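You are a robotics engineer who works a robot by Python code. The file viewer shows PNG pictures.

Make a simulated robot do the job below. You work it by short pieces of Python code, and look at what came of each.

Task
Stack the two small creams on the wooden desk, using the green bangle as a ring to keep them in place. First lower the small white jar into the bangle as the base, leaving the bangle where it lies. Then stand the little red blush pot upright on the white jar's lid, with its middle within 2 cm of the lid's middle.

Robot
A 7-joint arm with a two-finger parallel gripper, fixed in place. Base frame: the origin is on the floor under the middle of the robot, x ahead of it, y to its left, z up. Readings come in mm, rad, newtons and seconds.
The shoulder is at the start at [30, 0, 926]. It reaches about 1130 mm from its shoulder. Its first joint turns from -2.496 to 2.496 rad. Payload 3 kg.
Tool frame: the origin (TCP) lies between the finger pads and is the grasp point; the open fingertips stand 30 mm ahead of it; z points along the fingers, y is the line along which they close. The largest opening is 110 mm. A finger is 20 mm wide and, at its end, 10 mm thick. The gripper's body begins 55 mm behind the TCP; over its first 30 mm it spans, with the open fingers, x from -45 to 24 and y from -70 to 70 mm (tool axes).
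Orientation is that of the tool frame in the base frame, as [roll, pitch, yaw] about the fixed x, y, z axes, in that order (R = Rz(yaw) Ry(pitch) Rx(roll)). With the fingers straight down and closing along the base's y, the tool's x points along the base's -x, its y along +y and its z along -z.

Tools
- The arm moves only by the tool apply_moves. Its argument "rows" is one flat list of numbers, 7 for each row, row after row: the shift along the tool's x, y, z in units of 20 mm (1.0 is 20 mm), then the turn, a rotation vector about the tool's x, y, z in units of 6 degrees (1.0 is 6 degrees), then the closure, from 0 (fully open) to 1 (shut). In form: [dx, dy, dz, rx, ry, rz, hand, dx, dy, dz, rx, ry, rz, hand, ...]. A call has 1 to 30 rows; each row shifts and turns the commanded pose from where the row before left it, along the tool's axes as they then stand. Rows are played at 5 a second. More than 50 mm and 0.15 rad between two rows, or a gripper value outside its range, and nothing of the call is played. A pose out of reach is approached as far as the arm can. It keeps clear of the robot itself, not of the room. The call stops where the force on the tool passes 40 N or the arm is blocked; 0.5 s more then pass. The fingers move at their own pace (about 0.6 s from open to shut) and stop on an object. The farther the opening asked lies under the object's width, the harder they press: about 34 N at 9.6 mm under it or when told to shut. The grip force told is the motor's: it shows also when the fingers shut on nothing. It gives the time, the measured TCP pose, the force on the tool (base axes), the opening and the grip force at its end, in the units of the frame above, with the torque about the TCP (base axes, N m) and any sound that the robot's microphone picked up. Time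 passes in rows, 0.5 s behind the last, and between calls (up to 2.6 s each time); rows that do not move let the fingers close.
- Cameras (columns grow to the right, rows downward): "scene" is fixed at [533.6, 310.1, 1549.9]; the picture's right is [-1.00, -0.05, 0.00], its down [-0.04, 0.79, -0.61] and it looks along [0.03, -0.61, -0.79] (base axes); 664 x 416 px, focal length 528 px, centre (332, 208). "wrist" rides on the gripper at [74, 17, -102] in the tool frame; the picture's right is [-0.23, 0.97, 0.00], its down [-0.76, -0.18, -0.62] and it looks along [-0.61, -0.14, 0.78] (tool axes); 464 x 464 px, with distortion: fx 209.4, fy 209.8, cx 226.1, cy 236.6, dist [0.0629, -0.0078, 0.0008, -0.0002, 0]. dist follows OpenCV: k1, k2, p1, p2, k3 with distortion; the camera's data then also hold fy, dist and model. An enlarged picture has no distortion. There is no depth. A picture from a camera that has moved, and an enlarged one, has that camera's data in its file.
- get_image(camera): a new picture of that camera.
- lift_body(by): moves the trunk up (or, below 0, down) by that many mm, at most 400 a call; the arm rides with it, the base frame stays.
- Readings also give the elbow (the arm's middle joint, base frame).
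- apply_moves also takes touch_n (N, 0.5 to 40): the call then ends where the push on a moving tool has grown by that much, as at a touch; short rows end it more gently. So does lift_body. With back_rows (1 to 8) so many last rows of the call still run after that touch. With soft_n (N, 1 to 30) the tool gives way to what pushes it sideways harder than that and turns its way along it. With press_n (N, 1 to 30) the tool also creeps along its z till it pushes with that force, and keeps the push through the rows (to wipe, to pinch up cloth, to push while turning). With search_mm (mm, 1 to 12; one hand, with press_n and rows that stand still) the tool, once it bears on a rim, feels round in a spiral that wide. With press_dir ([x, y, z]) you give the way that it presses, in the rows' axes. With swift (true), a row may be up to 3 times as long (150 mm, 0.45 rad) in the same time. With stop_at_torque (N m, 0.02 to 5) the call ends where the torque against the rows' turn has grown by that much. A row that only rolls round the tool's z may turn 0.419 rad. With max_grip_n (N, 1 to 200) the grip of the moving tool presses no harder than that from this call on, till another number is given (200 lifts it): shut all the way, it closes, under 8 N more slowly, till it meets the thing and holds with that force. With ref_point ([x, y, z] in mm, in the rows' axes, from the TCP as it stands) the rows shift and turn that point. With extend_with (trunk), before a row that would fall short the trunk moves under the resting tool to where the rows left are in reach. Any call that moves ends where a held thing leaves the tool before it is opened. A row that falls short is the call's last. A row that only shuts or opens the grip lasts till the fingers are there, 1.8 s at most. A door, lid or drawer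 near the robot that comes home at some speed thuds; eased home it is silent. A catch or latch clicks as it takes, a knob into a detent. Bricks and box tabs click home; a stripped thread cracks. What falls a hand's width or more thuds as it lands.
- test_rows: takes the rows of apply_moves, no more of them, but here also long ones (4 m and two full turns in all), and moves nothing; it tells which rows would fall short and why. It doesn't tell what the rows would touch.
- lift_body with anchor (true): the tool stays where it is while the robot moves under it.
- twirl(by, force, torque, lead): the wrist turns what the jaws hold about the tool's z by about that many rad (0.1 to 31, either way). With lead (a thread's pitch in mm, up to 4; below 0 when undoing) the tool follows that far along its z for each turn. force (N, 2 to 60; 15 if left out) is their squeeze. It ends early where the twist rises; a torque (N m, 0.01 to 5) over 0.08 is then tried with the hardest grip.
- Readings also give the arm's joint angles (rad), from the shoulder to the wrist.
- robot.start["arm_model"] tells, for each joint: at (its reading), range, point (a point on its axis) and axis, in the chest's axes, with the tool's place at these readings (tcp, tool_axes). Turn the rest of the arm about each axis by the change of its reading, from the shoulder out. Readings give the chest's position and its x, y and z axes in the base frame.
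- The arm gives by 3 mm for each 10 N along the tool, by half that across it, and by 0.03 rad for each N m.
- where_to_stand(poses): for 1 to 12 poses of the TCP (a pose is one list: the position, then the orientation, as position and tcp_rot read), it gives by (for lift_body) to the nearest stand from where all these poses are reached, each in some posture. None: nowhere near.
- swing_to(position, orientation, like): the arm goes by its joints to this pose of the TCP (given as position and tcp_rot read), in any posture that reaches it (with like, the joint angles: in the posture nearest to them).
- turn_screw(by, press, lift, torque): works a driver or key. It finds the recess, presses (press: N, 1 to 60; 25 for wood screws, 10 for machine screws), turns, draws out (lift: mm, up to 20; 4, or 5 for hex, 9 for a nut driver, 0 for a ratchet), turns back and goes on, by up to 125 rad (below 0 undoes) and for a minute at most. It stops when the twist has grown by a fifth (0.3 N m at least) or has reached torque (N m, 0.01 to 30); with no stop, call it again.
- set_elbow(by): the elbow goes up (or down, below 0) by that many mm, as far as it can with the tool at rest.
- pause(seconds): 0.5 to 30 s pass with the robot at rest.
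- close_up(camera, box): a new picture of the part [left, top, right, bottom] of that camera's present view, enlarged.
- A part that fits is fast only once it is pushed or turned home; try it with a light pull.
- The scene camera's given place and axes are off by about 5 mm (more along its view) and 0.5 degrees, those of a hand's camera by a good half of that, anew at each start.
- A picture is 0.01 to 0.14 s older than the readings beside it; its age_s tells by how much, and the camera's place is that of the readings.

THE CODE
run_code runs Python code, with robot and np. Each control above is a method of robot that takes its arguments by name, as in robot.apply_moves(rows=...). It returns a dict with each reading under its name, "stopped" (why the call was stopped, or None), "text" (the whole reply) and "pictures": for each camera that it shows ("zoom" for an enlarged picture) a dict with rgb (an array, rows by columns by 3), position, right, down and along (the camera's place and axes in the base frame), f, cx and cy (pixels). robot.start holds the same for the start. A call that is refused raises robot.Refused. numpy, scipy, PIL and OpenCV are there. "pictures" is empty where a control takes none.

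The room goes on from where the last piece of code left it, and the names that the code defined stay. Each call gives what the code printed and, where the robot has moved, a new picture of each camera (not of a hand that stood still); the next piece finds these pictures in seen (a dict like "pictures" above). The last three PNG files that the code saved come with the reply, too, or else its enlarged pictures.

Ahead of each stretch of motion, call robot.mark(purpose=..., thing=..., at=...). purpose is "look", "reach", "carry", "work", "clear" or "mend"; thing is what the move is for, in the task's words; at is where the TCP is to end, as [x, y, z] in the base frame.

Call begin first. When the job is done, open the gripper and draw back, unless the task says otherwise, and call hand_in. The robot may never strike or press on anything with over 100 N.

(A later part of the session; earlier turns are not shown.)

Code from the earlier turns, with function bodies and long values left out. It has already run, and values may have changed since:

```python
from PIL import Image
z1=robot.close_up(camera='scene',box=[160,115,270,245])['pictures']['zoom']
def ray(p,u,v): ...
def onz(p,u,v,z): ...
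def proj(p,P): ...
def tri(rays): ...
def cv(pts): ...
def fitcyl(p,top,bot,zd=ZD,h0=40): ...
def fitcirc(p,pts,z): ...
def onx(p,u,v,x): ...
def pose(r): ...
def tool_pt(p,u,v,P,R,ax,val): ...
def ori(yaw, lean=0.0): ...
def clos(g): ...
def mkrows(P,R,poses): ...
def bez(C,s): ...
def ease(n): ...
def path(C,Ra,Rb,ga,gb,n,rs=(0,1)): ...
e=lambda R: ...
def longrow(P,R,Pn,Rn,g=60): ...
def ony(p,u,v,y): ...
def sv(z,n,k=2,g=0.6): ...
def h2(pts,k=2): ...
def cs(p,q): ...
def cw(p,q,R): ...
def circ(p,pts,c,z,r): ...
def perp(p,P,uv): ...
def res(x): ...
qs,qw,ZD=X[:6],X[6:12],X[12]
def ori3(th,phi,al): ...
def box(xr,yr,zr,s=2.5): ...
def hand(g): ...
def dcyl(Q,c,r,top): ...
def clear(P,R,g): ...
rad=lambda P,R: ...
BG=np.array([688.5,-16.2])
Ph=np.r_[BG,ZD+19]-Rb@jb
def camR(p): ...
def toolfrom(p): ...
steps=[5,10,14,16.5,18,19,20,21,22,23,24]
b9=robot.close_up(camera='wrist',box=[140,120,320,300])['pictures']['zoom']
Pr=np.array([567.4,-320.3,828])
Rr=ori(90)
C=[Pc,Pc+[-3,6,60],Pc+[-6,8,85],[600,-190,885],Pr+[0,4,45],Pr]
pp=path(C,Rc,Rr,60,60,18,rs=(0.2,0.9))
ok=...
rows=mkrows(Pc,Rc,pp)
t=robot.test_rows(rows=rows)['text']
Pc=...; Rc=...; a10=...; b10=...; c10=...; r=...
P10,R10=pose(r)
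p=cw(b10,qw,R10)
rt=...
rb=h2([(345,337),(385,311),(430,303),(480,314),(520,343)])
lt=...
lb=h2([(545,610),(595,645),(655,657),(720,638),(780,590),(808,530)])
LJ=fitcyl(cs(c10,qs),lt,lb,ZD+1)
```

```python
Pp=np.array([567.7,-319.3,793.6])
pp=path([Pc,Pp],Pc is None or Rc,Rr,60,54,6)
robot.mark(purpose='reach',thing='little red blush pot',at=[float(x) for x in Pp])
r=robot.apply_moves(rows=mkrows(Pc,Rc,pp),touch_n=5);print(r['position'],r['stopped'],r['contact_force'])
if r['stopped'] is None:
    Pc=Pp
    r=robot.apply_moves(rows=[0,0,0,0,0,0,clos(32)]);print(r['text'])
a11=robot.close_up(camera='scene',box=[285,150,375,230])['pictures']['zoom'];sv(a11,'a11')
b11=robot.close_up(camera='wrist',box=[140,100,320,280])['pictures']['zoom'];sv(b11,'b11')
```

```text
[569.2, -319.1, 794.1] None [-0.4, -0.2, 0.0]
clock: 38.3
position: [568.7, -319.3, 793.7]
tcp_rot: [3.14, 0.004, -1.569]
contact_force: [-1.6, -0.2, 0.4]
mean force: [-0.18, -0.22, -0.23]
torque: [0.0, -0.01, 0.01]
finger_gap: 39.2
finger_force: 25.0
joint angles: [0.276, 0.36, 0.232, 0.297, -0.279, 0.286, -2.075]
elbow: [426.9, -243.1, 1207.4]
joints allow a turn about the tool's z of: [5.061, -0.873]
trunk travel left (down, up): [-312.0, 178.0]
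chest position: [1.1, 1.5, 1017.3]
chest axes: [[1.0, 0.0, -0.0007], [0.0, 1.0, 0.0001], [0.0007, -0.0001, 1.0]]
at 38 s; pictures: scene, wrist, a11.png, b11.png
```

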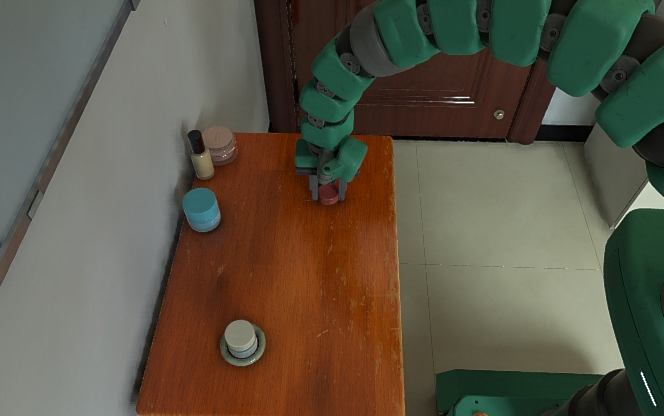

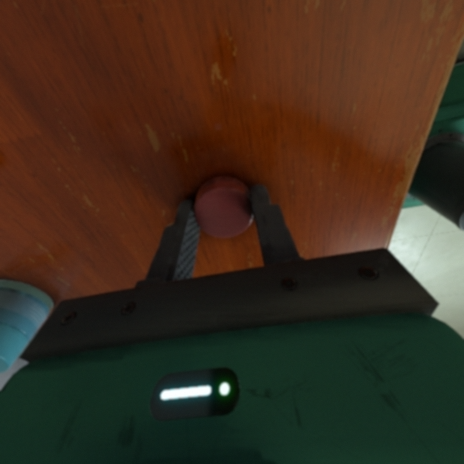

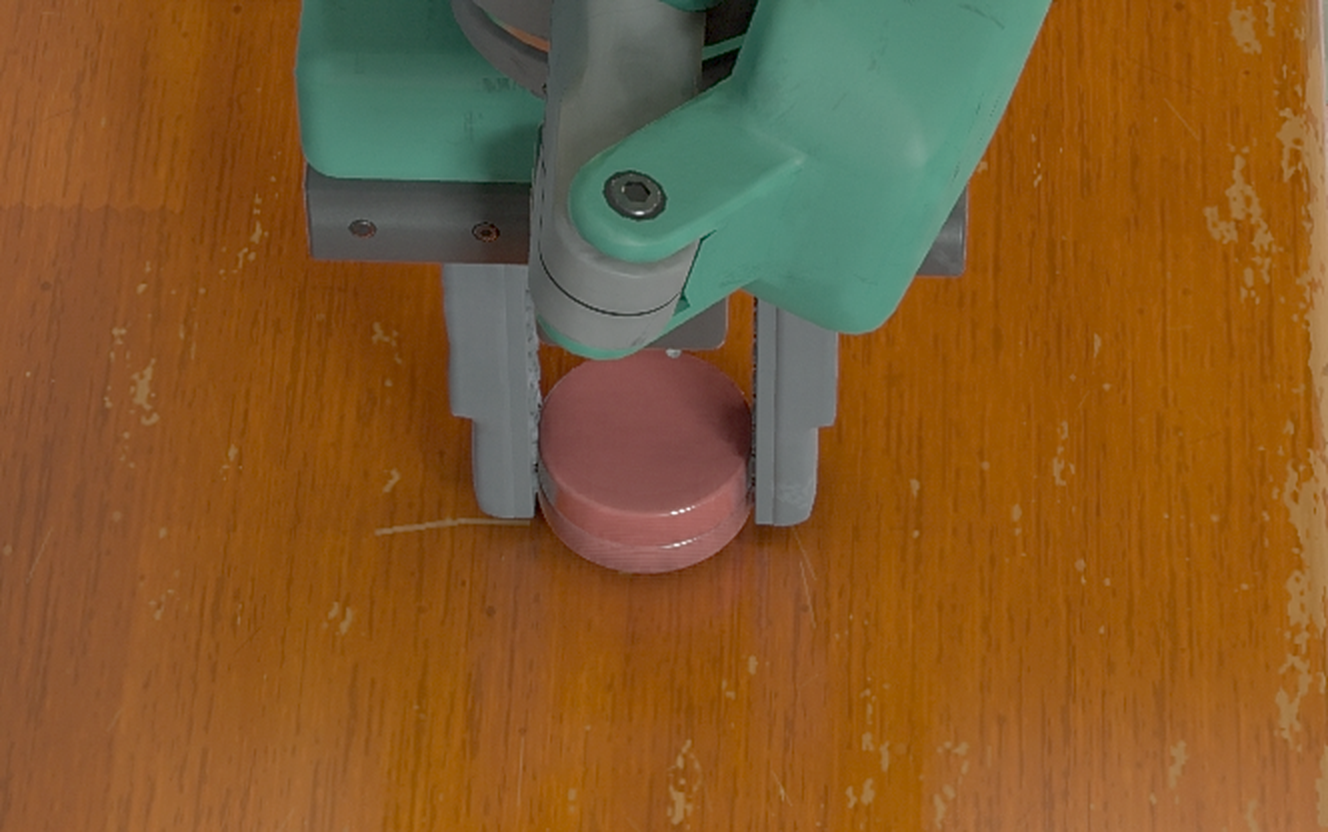

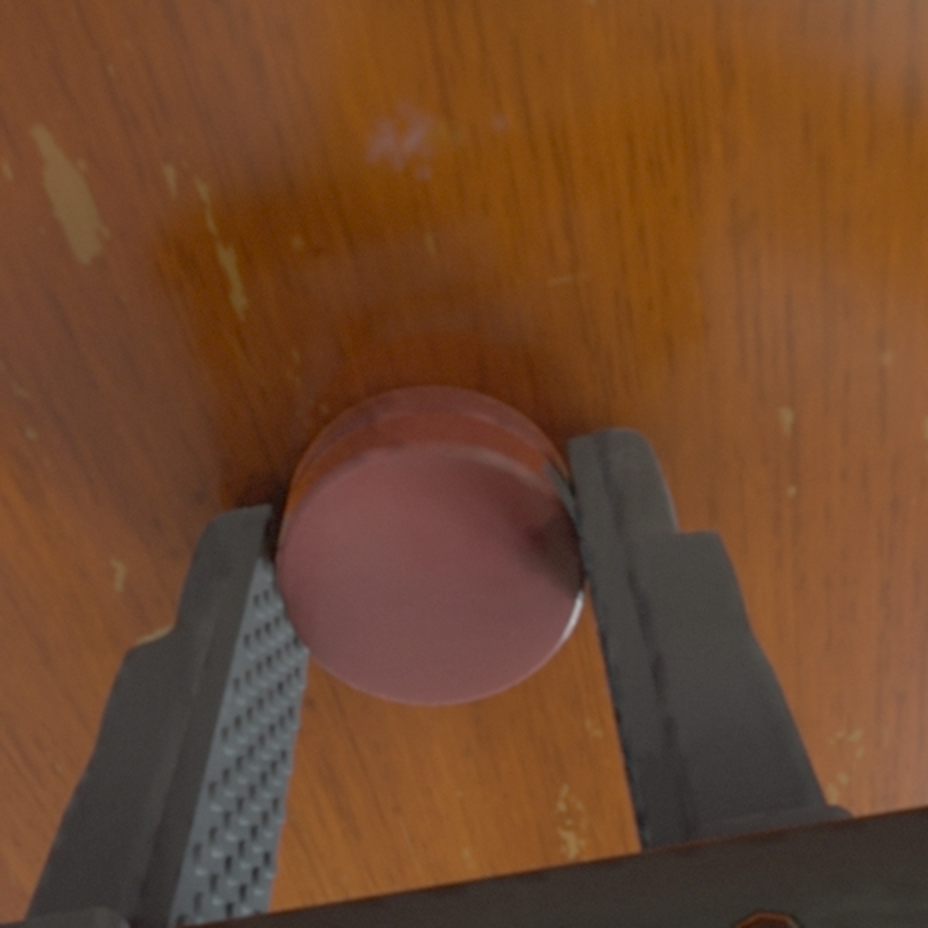

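```python
Pl=np.array([688.7,-16.3,852]);Rl=ori(110)
pp=path([Pc,Pc+[0,0,70],[620,-190,885],Pl+[-3,-8,35],Pl],Rc,Rl,32,32,17,rs=(0.1,0.9))
rows=mkrows(Pc,Rc,pp)
t=robot.test_rows(rows=rows)['text'];print(t)
if 'every row' in t:
    robot.mark(purpose='carry',thing='little red blush pot',at=[float(x) for x in Pl])
    r=robot.apply_moves(rows=rows);print(r['text'])
    Pc,Rc=Pl,Rl
    a12=robot.close_up(camera='scene',box=[188,285,298,385])['pictures']['zoom'];sv(a12,'a12')
    b12=robot.close_up(camera='wrist',box=[140,100,320,280])['pictures']['zoom'];sv(b12,'b12')
```

```text
every row is in reach
clock: 42.0
position: [689.0, -15.8, 851.7]
tcp_rot: [-3.141, 0.004, -1.22]
contact_force: [-0.6, 0.9, -0.3]
torque: [0.04, -0.02, 0.04]
finger_gap: 39.4
finger_force: 20.8
joint angles: [-0.068, 0.356, 0.077, 0.257, -0.08, 0.347, -1.948]
elbow: [499.5, -11.3, 1237.9]
joints allow a turn about the tool's z of: [4.887, -1.047]
trunk travel left (down, up): [-312.0, 178.0]
chest position: [1.3, 1.6, 1017.3]
chest axes: [[1.0, 0.0, -0.0008], [0.0, 1.0, 0.0], [0.0008, 0.0, 1.0]]
at 42 s; pictures: scene, wrist, a12.png, b12.png
```

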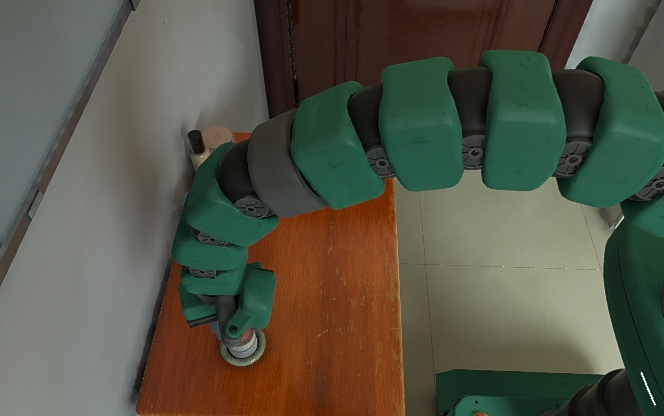

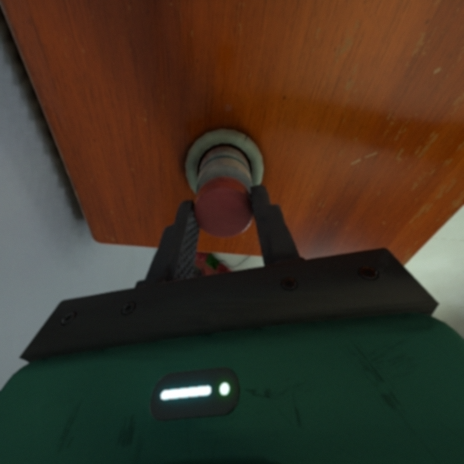

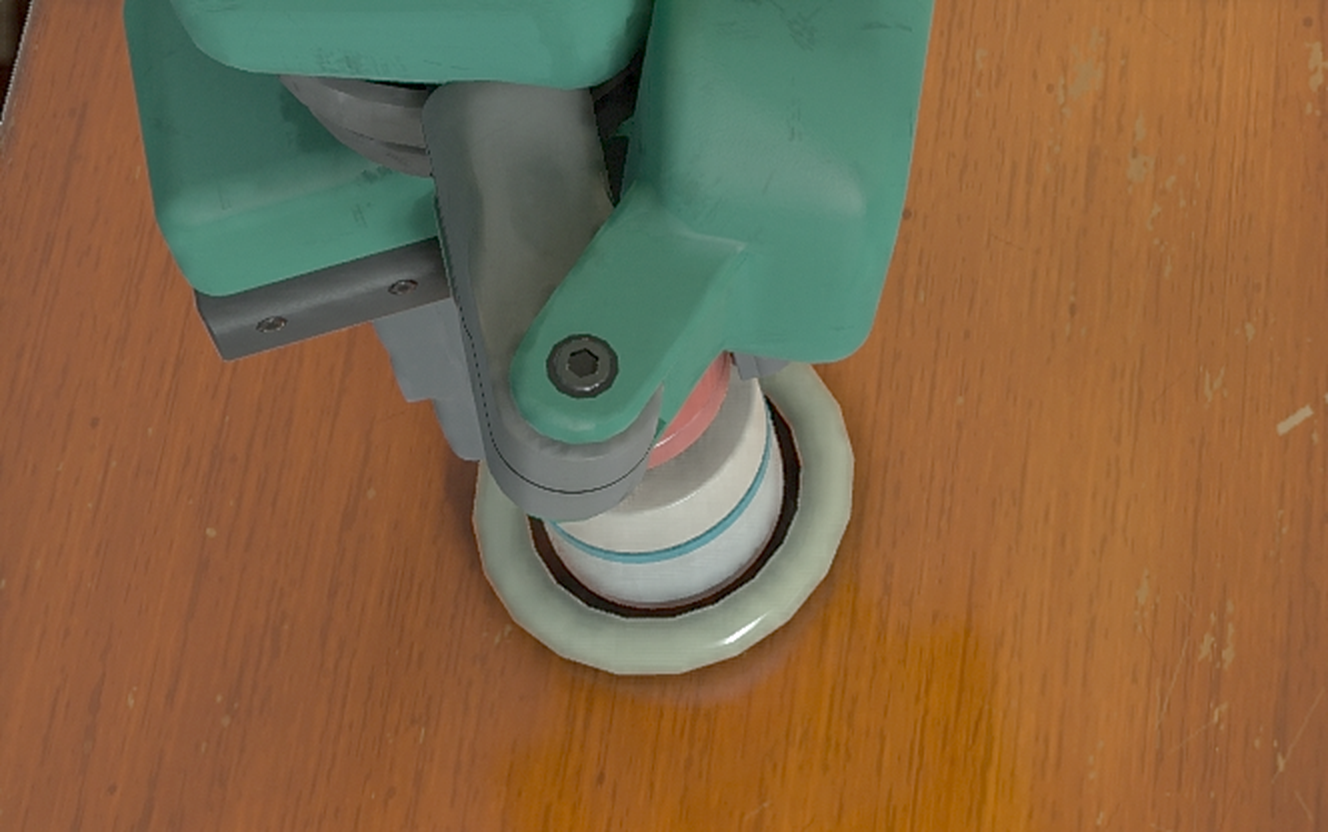

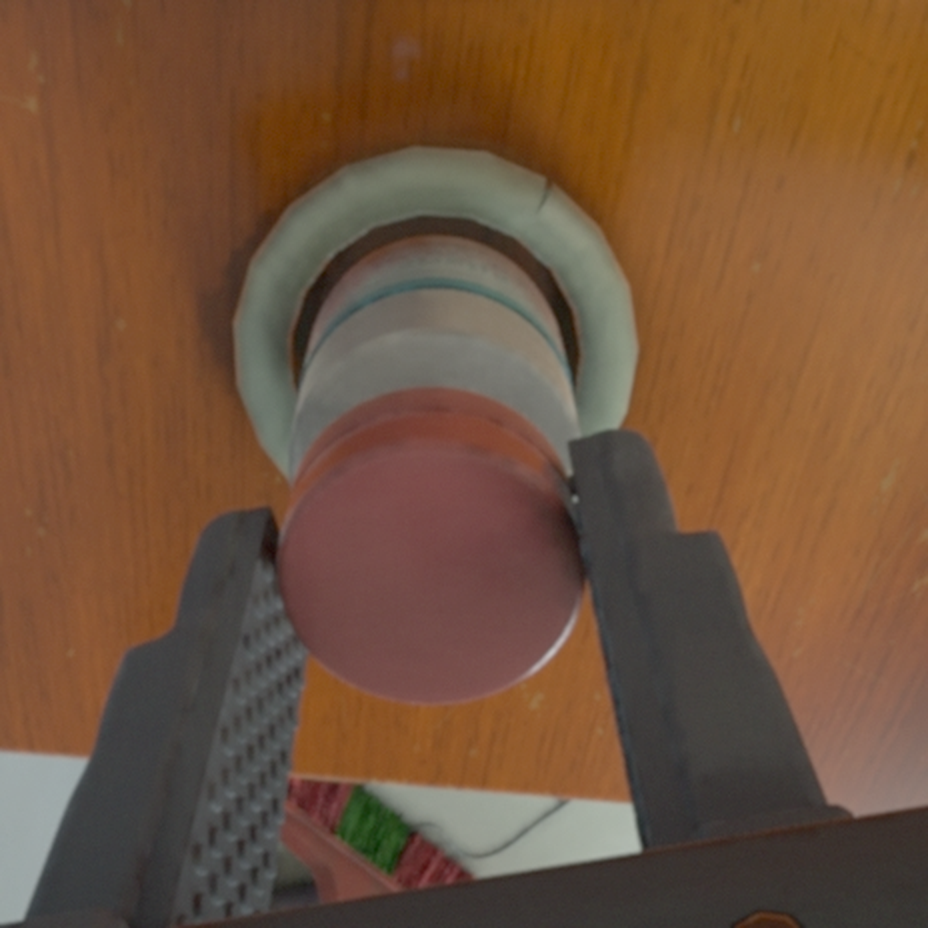

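```python
steps=[4,8,10.5,12,13,14,15,16,17,18,19,20]
pp=[(Pc+[0,-0.5*min(1,d/10),-d],Rc,32) for d in steps]
robot.mark(purpose='carry',thing='little red blush pot',at=[float(x) for x in Pc+[0,-0.5,-14]])
r=robot.apply_moves(rows=mkrows(Pc,Rc,pp),touch_n=3);print(r['text'])
a13=robot.close_up(camera='scene',box=[188,285,298,385])['pictures']['zoom'];sv(a13,'a13')
b13=robot.close_up(camera='wrist',box=[140,100,320,280])['pictures']['zoom'];sv(b13,'b13')
```

```text
clock: 43.7
position: [688.7, -15.6, 840.0]
tcp_rot: [-3.141, 0.003, -1.22]
contact_force: [0.5, -0.9, 1.1]
torque: [0.0, 0.01, 0.01]
finger_gap: 39.4
finger_force: 20.7
joint angles: [-0.068, 0.363, 0.079, 0.258, -0.08, 0.339, -1.948]
elbow: [502.2, -10.8, 1232.0]
joints allow a turn about the tool's z of: [4.887, -1.047]
trunk travel left (down, up): [-312.0, 178.0]
chest position: [1.1, 1.6, 1017.3]
chest axes: [[1.0, 0.0, -0.0007], [0.0, 1.0, 0.0], [0.0007, 0.0, 1.0]]
stopped in row 6: the force on the tool changed by as much as was asked; the commanded pose now lies on the row's line, as far along as the tool got
at 44 s; pictures: scene, wrist, a13.png, b13.png
```

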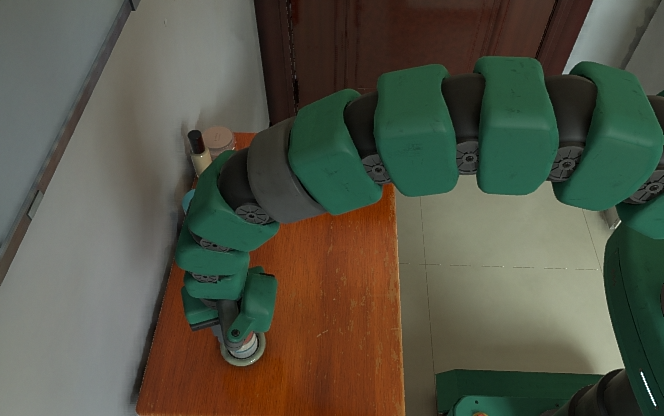

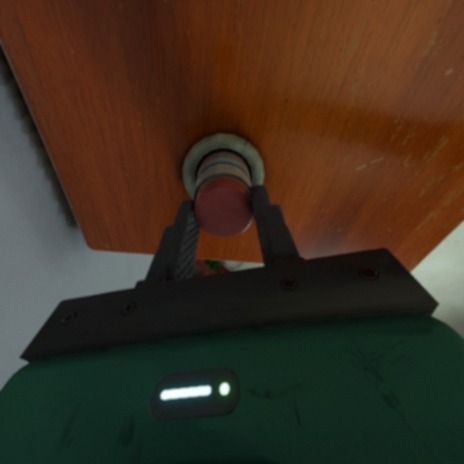

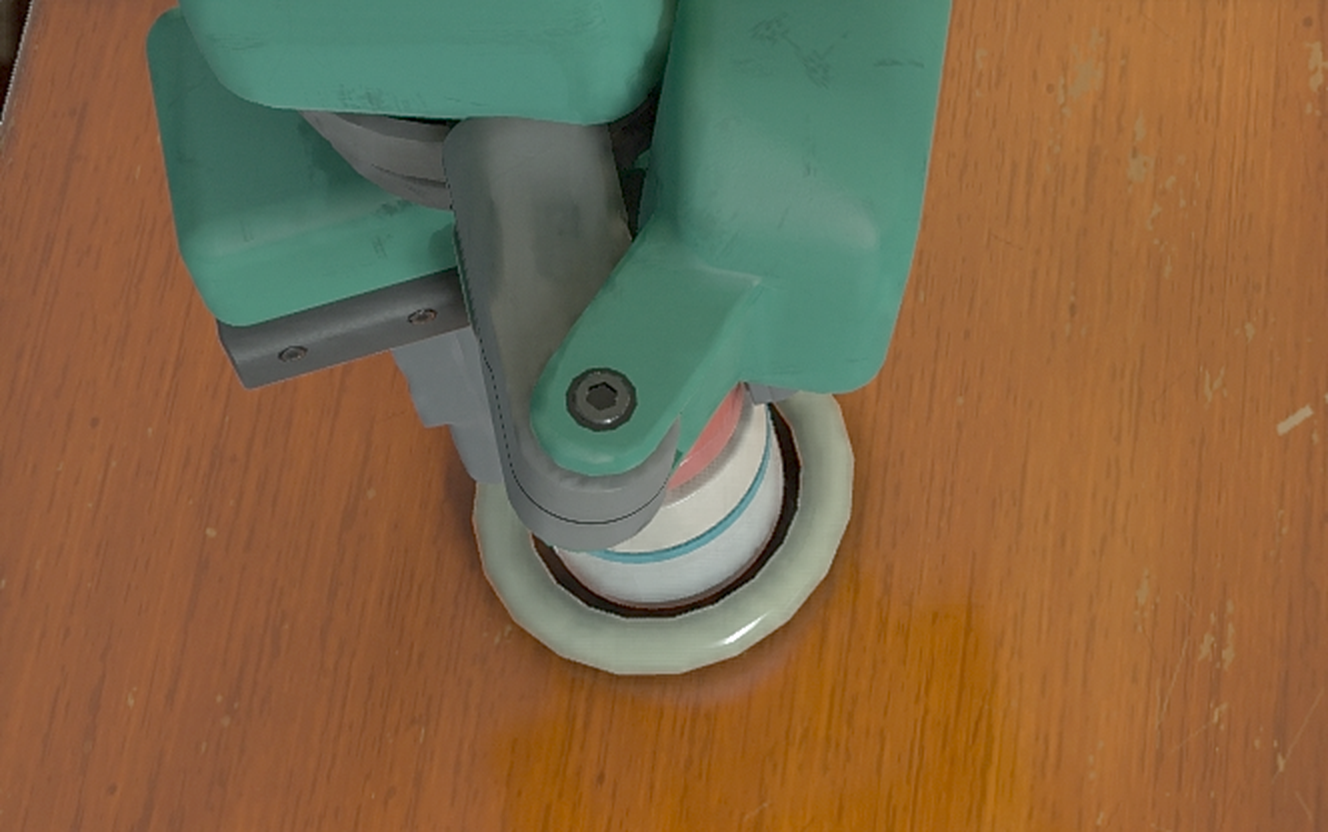

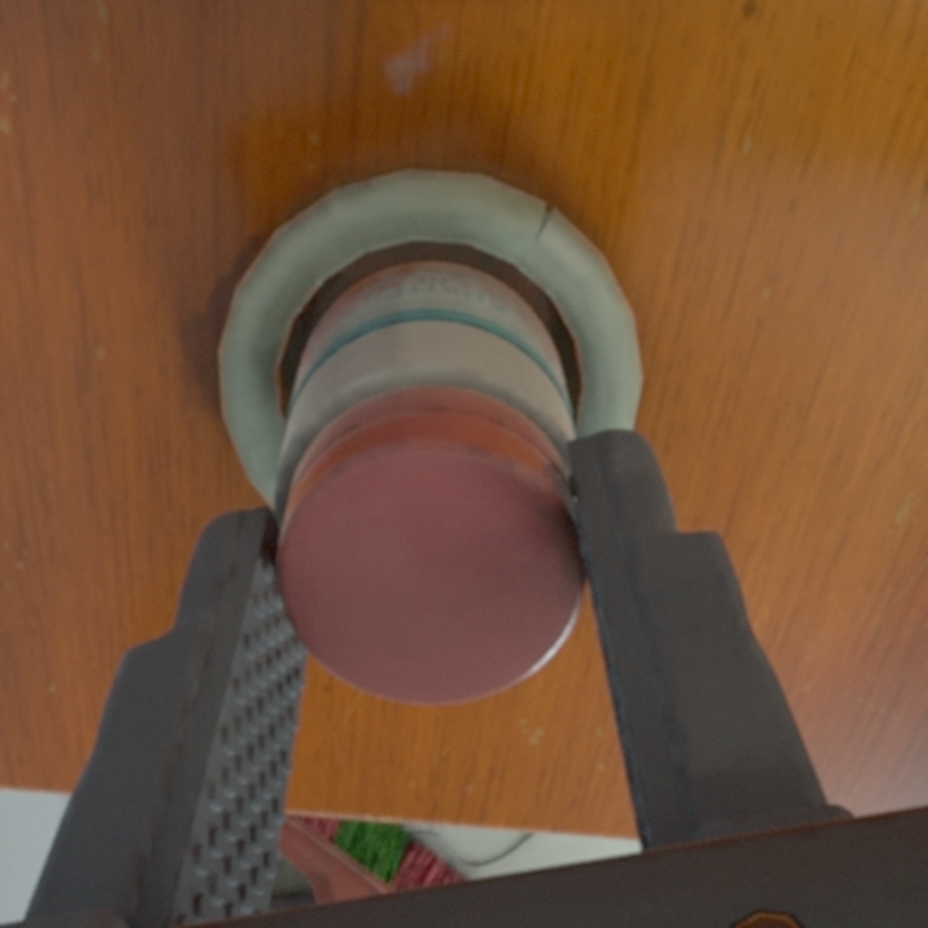

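```python
Pc=Pl+[0,-0.5,-12.3];Pe=np.array([630.,-75,950])
pp=path([Pc,Pc+[0,0,60],Pc+[-5,-5,95],Pe],Rc,Rc,70,110,10)
rows=[0,0,0,0,0,0,clos(70)]+mkrows(Pc,Rc,pp)
t=robot.test_rows(rows=rows)['text'];print(t)
if 'every row' in t:
    robot.mark(purpose='clear',thing='little red blush pot',at=[float(x) for x in Pe])
    r=robot.apply_moves(rows=rows);print(r['text'])
    c14=robot.close_up(camera='scene',box=[198,295,288,375])['pictures']['zoom'];sv(c14,'c14')
    d14=robot.close_up(camera='scene',box=[160,115,270,245])['pictures']['zoom']
    Image.fromarray(np.hstack([z1['rgb'][:,180:460],d14['rgb'][:,180:460]])).resize((1120,832),Image.LANCZOS).save('before_after.png')
```

```text
every row is in reach
clock: 46.8
position: [629.2, -74.9, 951.2]
tcp_rot: [3.14, 0.003, -1.22]
contact_force: [-0.1, -0.5, 0.5]
torque: [-0.01, 0.01, -0.02]
finger_gap: 109.3
finger_force: 0.0
joint angles: [0.017, 0.26, 0.098, 0.319, -0.154, 0.361, -2.005]
elbow: [437.1, -62.3, 1332.2]
joints allow a turn about the tool's z of: [5.061, -1.047]
trunk travel left (down, up): [-312.0, 178.0]
chest position: [1.1, 1.6, 1017.3]
chest axes: [[1.0, 0.0, -0.0007], [0.0, 1.0, 0.0], [0.0007, 0.0, 1.0]]
at 47 s; pictures: scene, wrist, c14.png, before_after.png
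```

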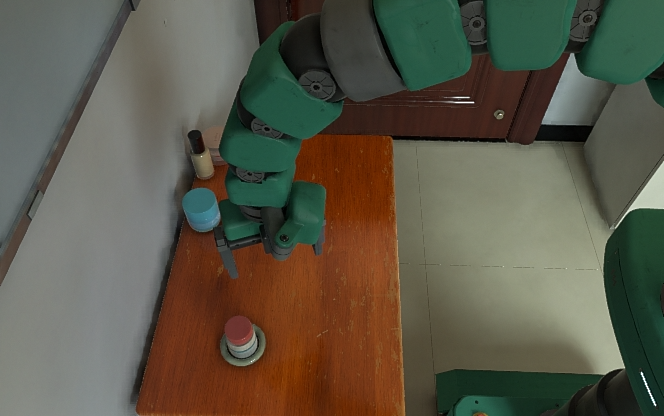

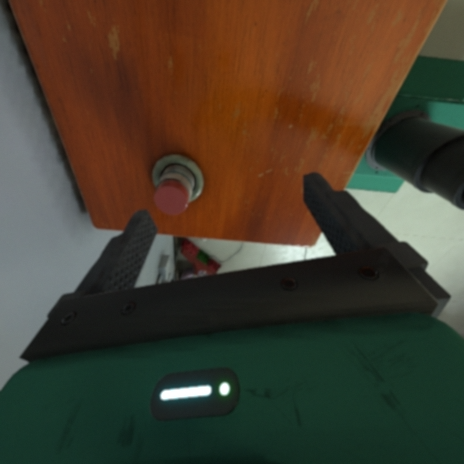

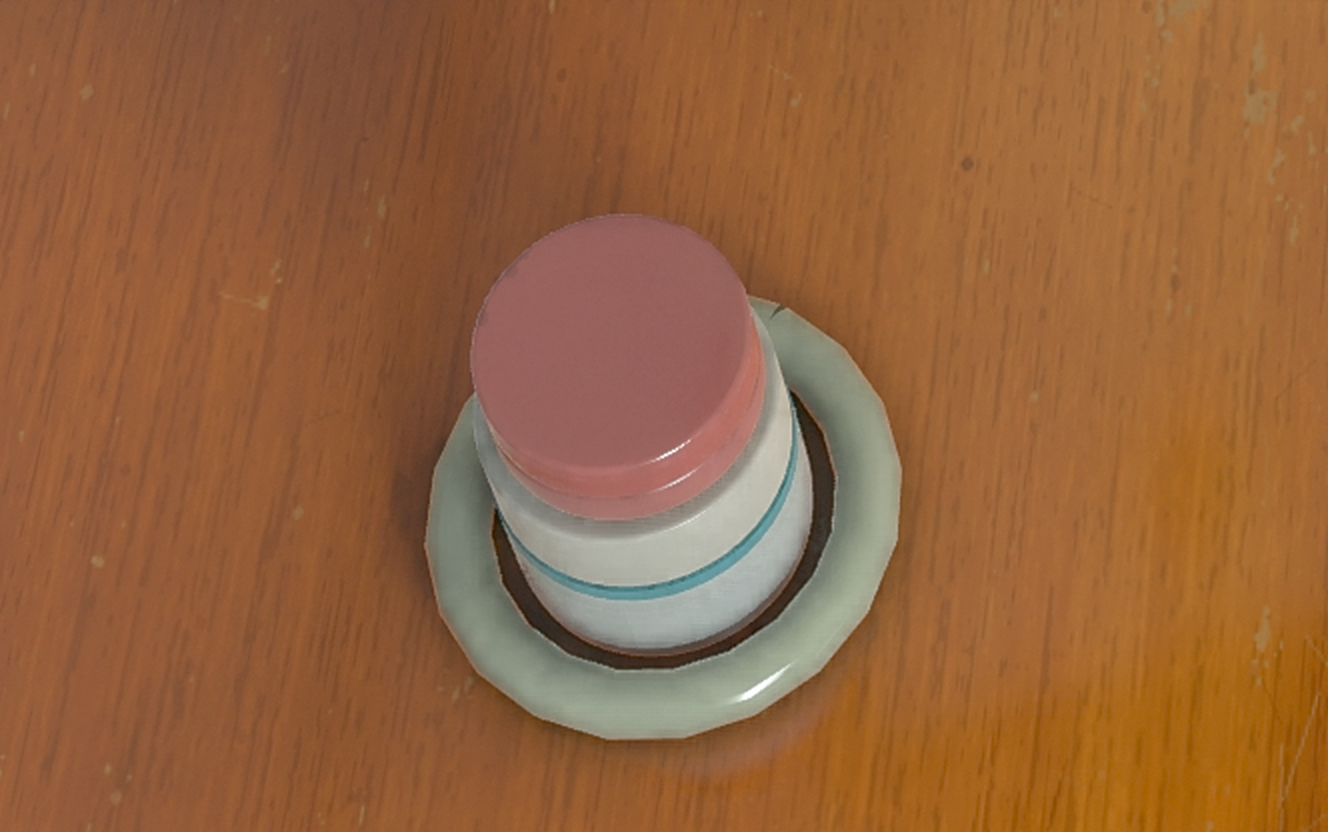

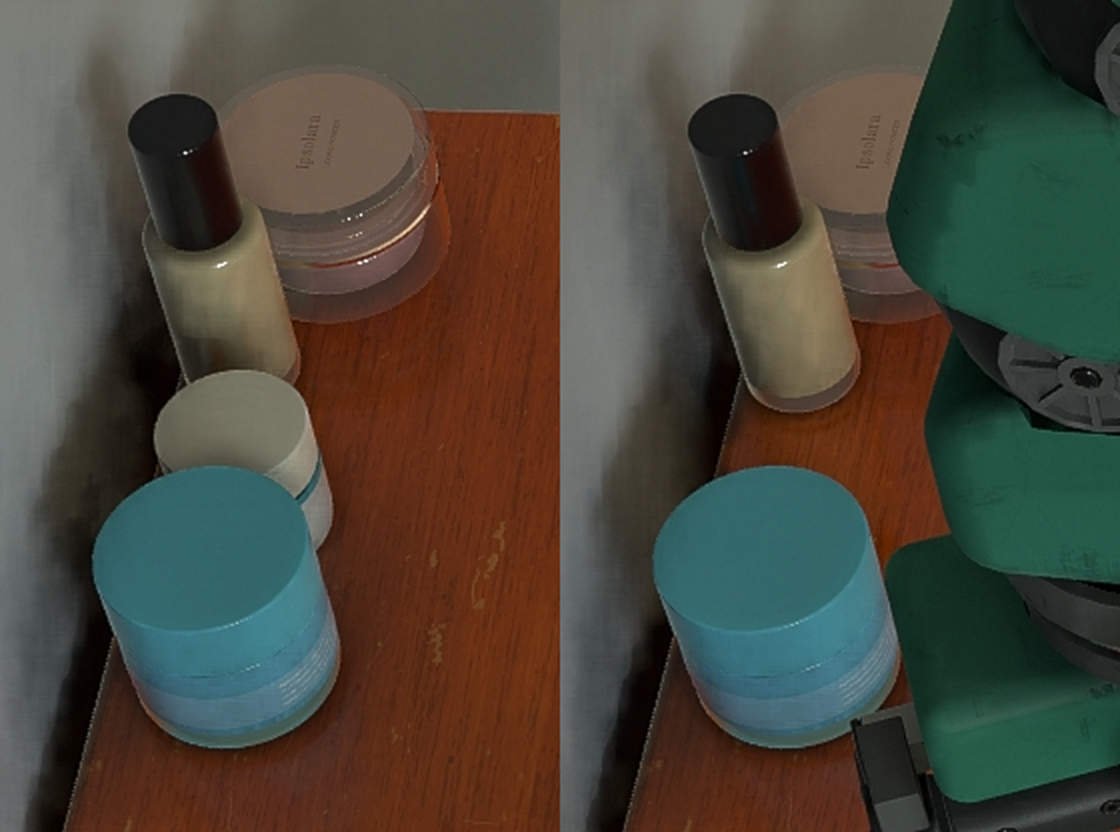

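```python
p=cs(c14,qs)
pot=fitcirc(p,h2([(471,355),(490,290),(545,236),(625,213),(700,235),(742,285),(746,350),(715,418),(660,459),(600,470),(530,452),(487,410)]),ZD+44+16.8)
bg=fitcirc(p,h2([(425,543),(435,468),(440,615),(480,676),(538,718),(610,740),(688,738),(755,716),(820,671),(870,610),(897,540),(902,468),(885,404),(848,350)]),ZD+5)
print('pot',pot,'offset from lid',np.hypot(*(pot[0][:2]-LJ[0][:2])).round(1),'bangle',bg,'moved',np.hypot(*(bg[0][:2]-BG)).round(1))
```

```text
pot (array([688.7, -17.4,  19.8]), np.float64(0.33)) offset from lid 1.0 bangle (array([688.4, -15.9,  36. ]), np.float64(0.25)) moved 0.3
at 47 s; pictures: none, as the robot has not moved
```

Request:
hand_in()

```text
Handed in.
```

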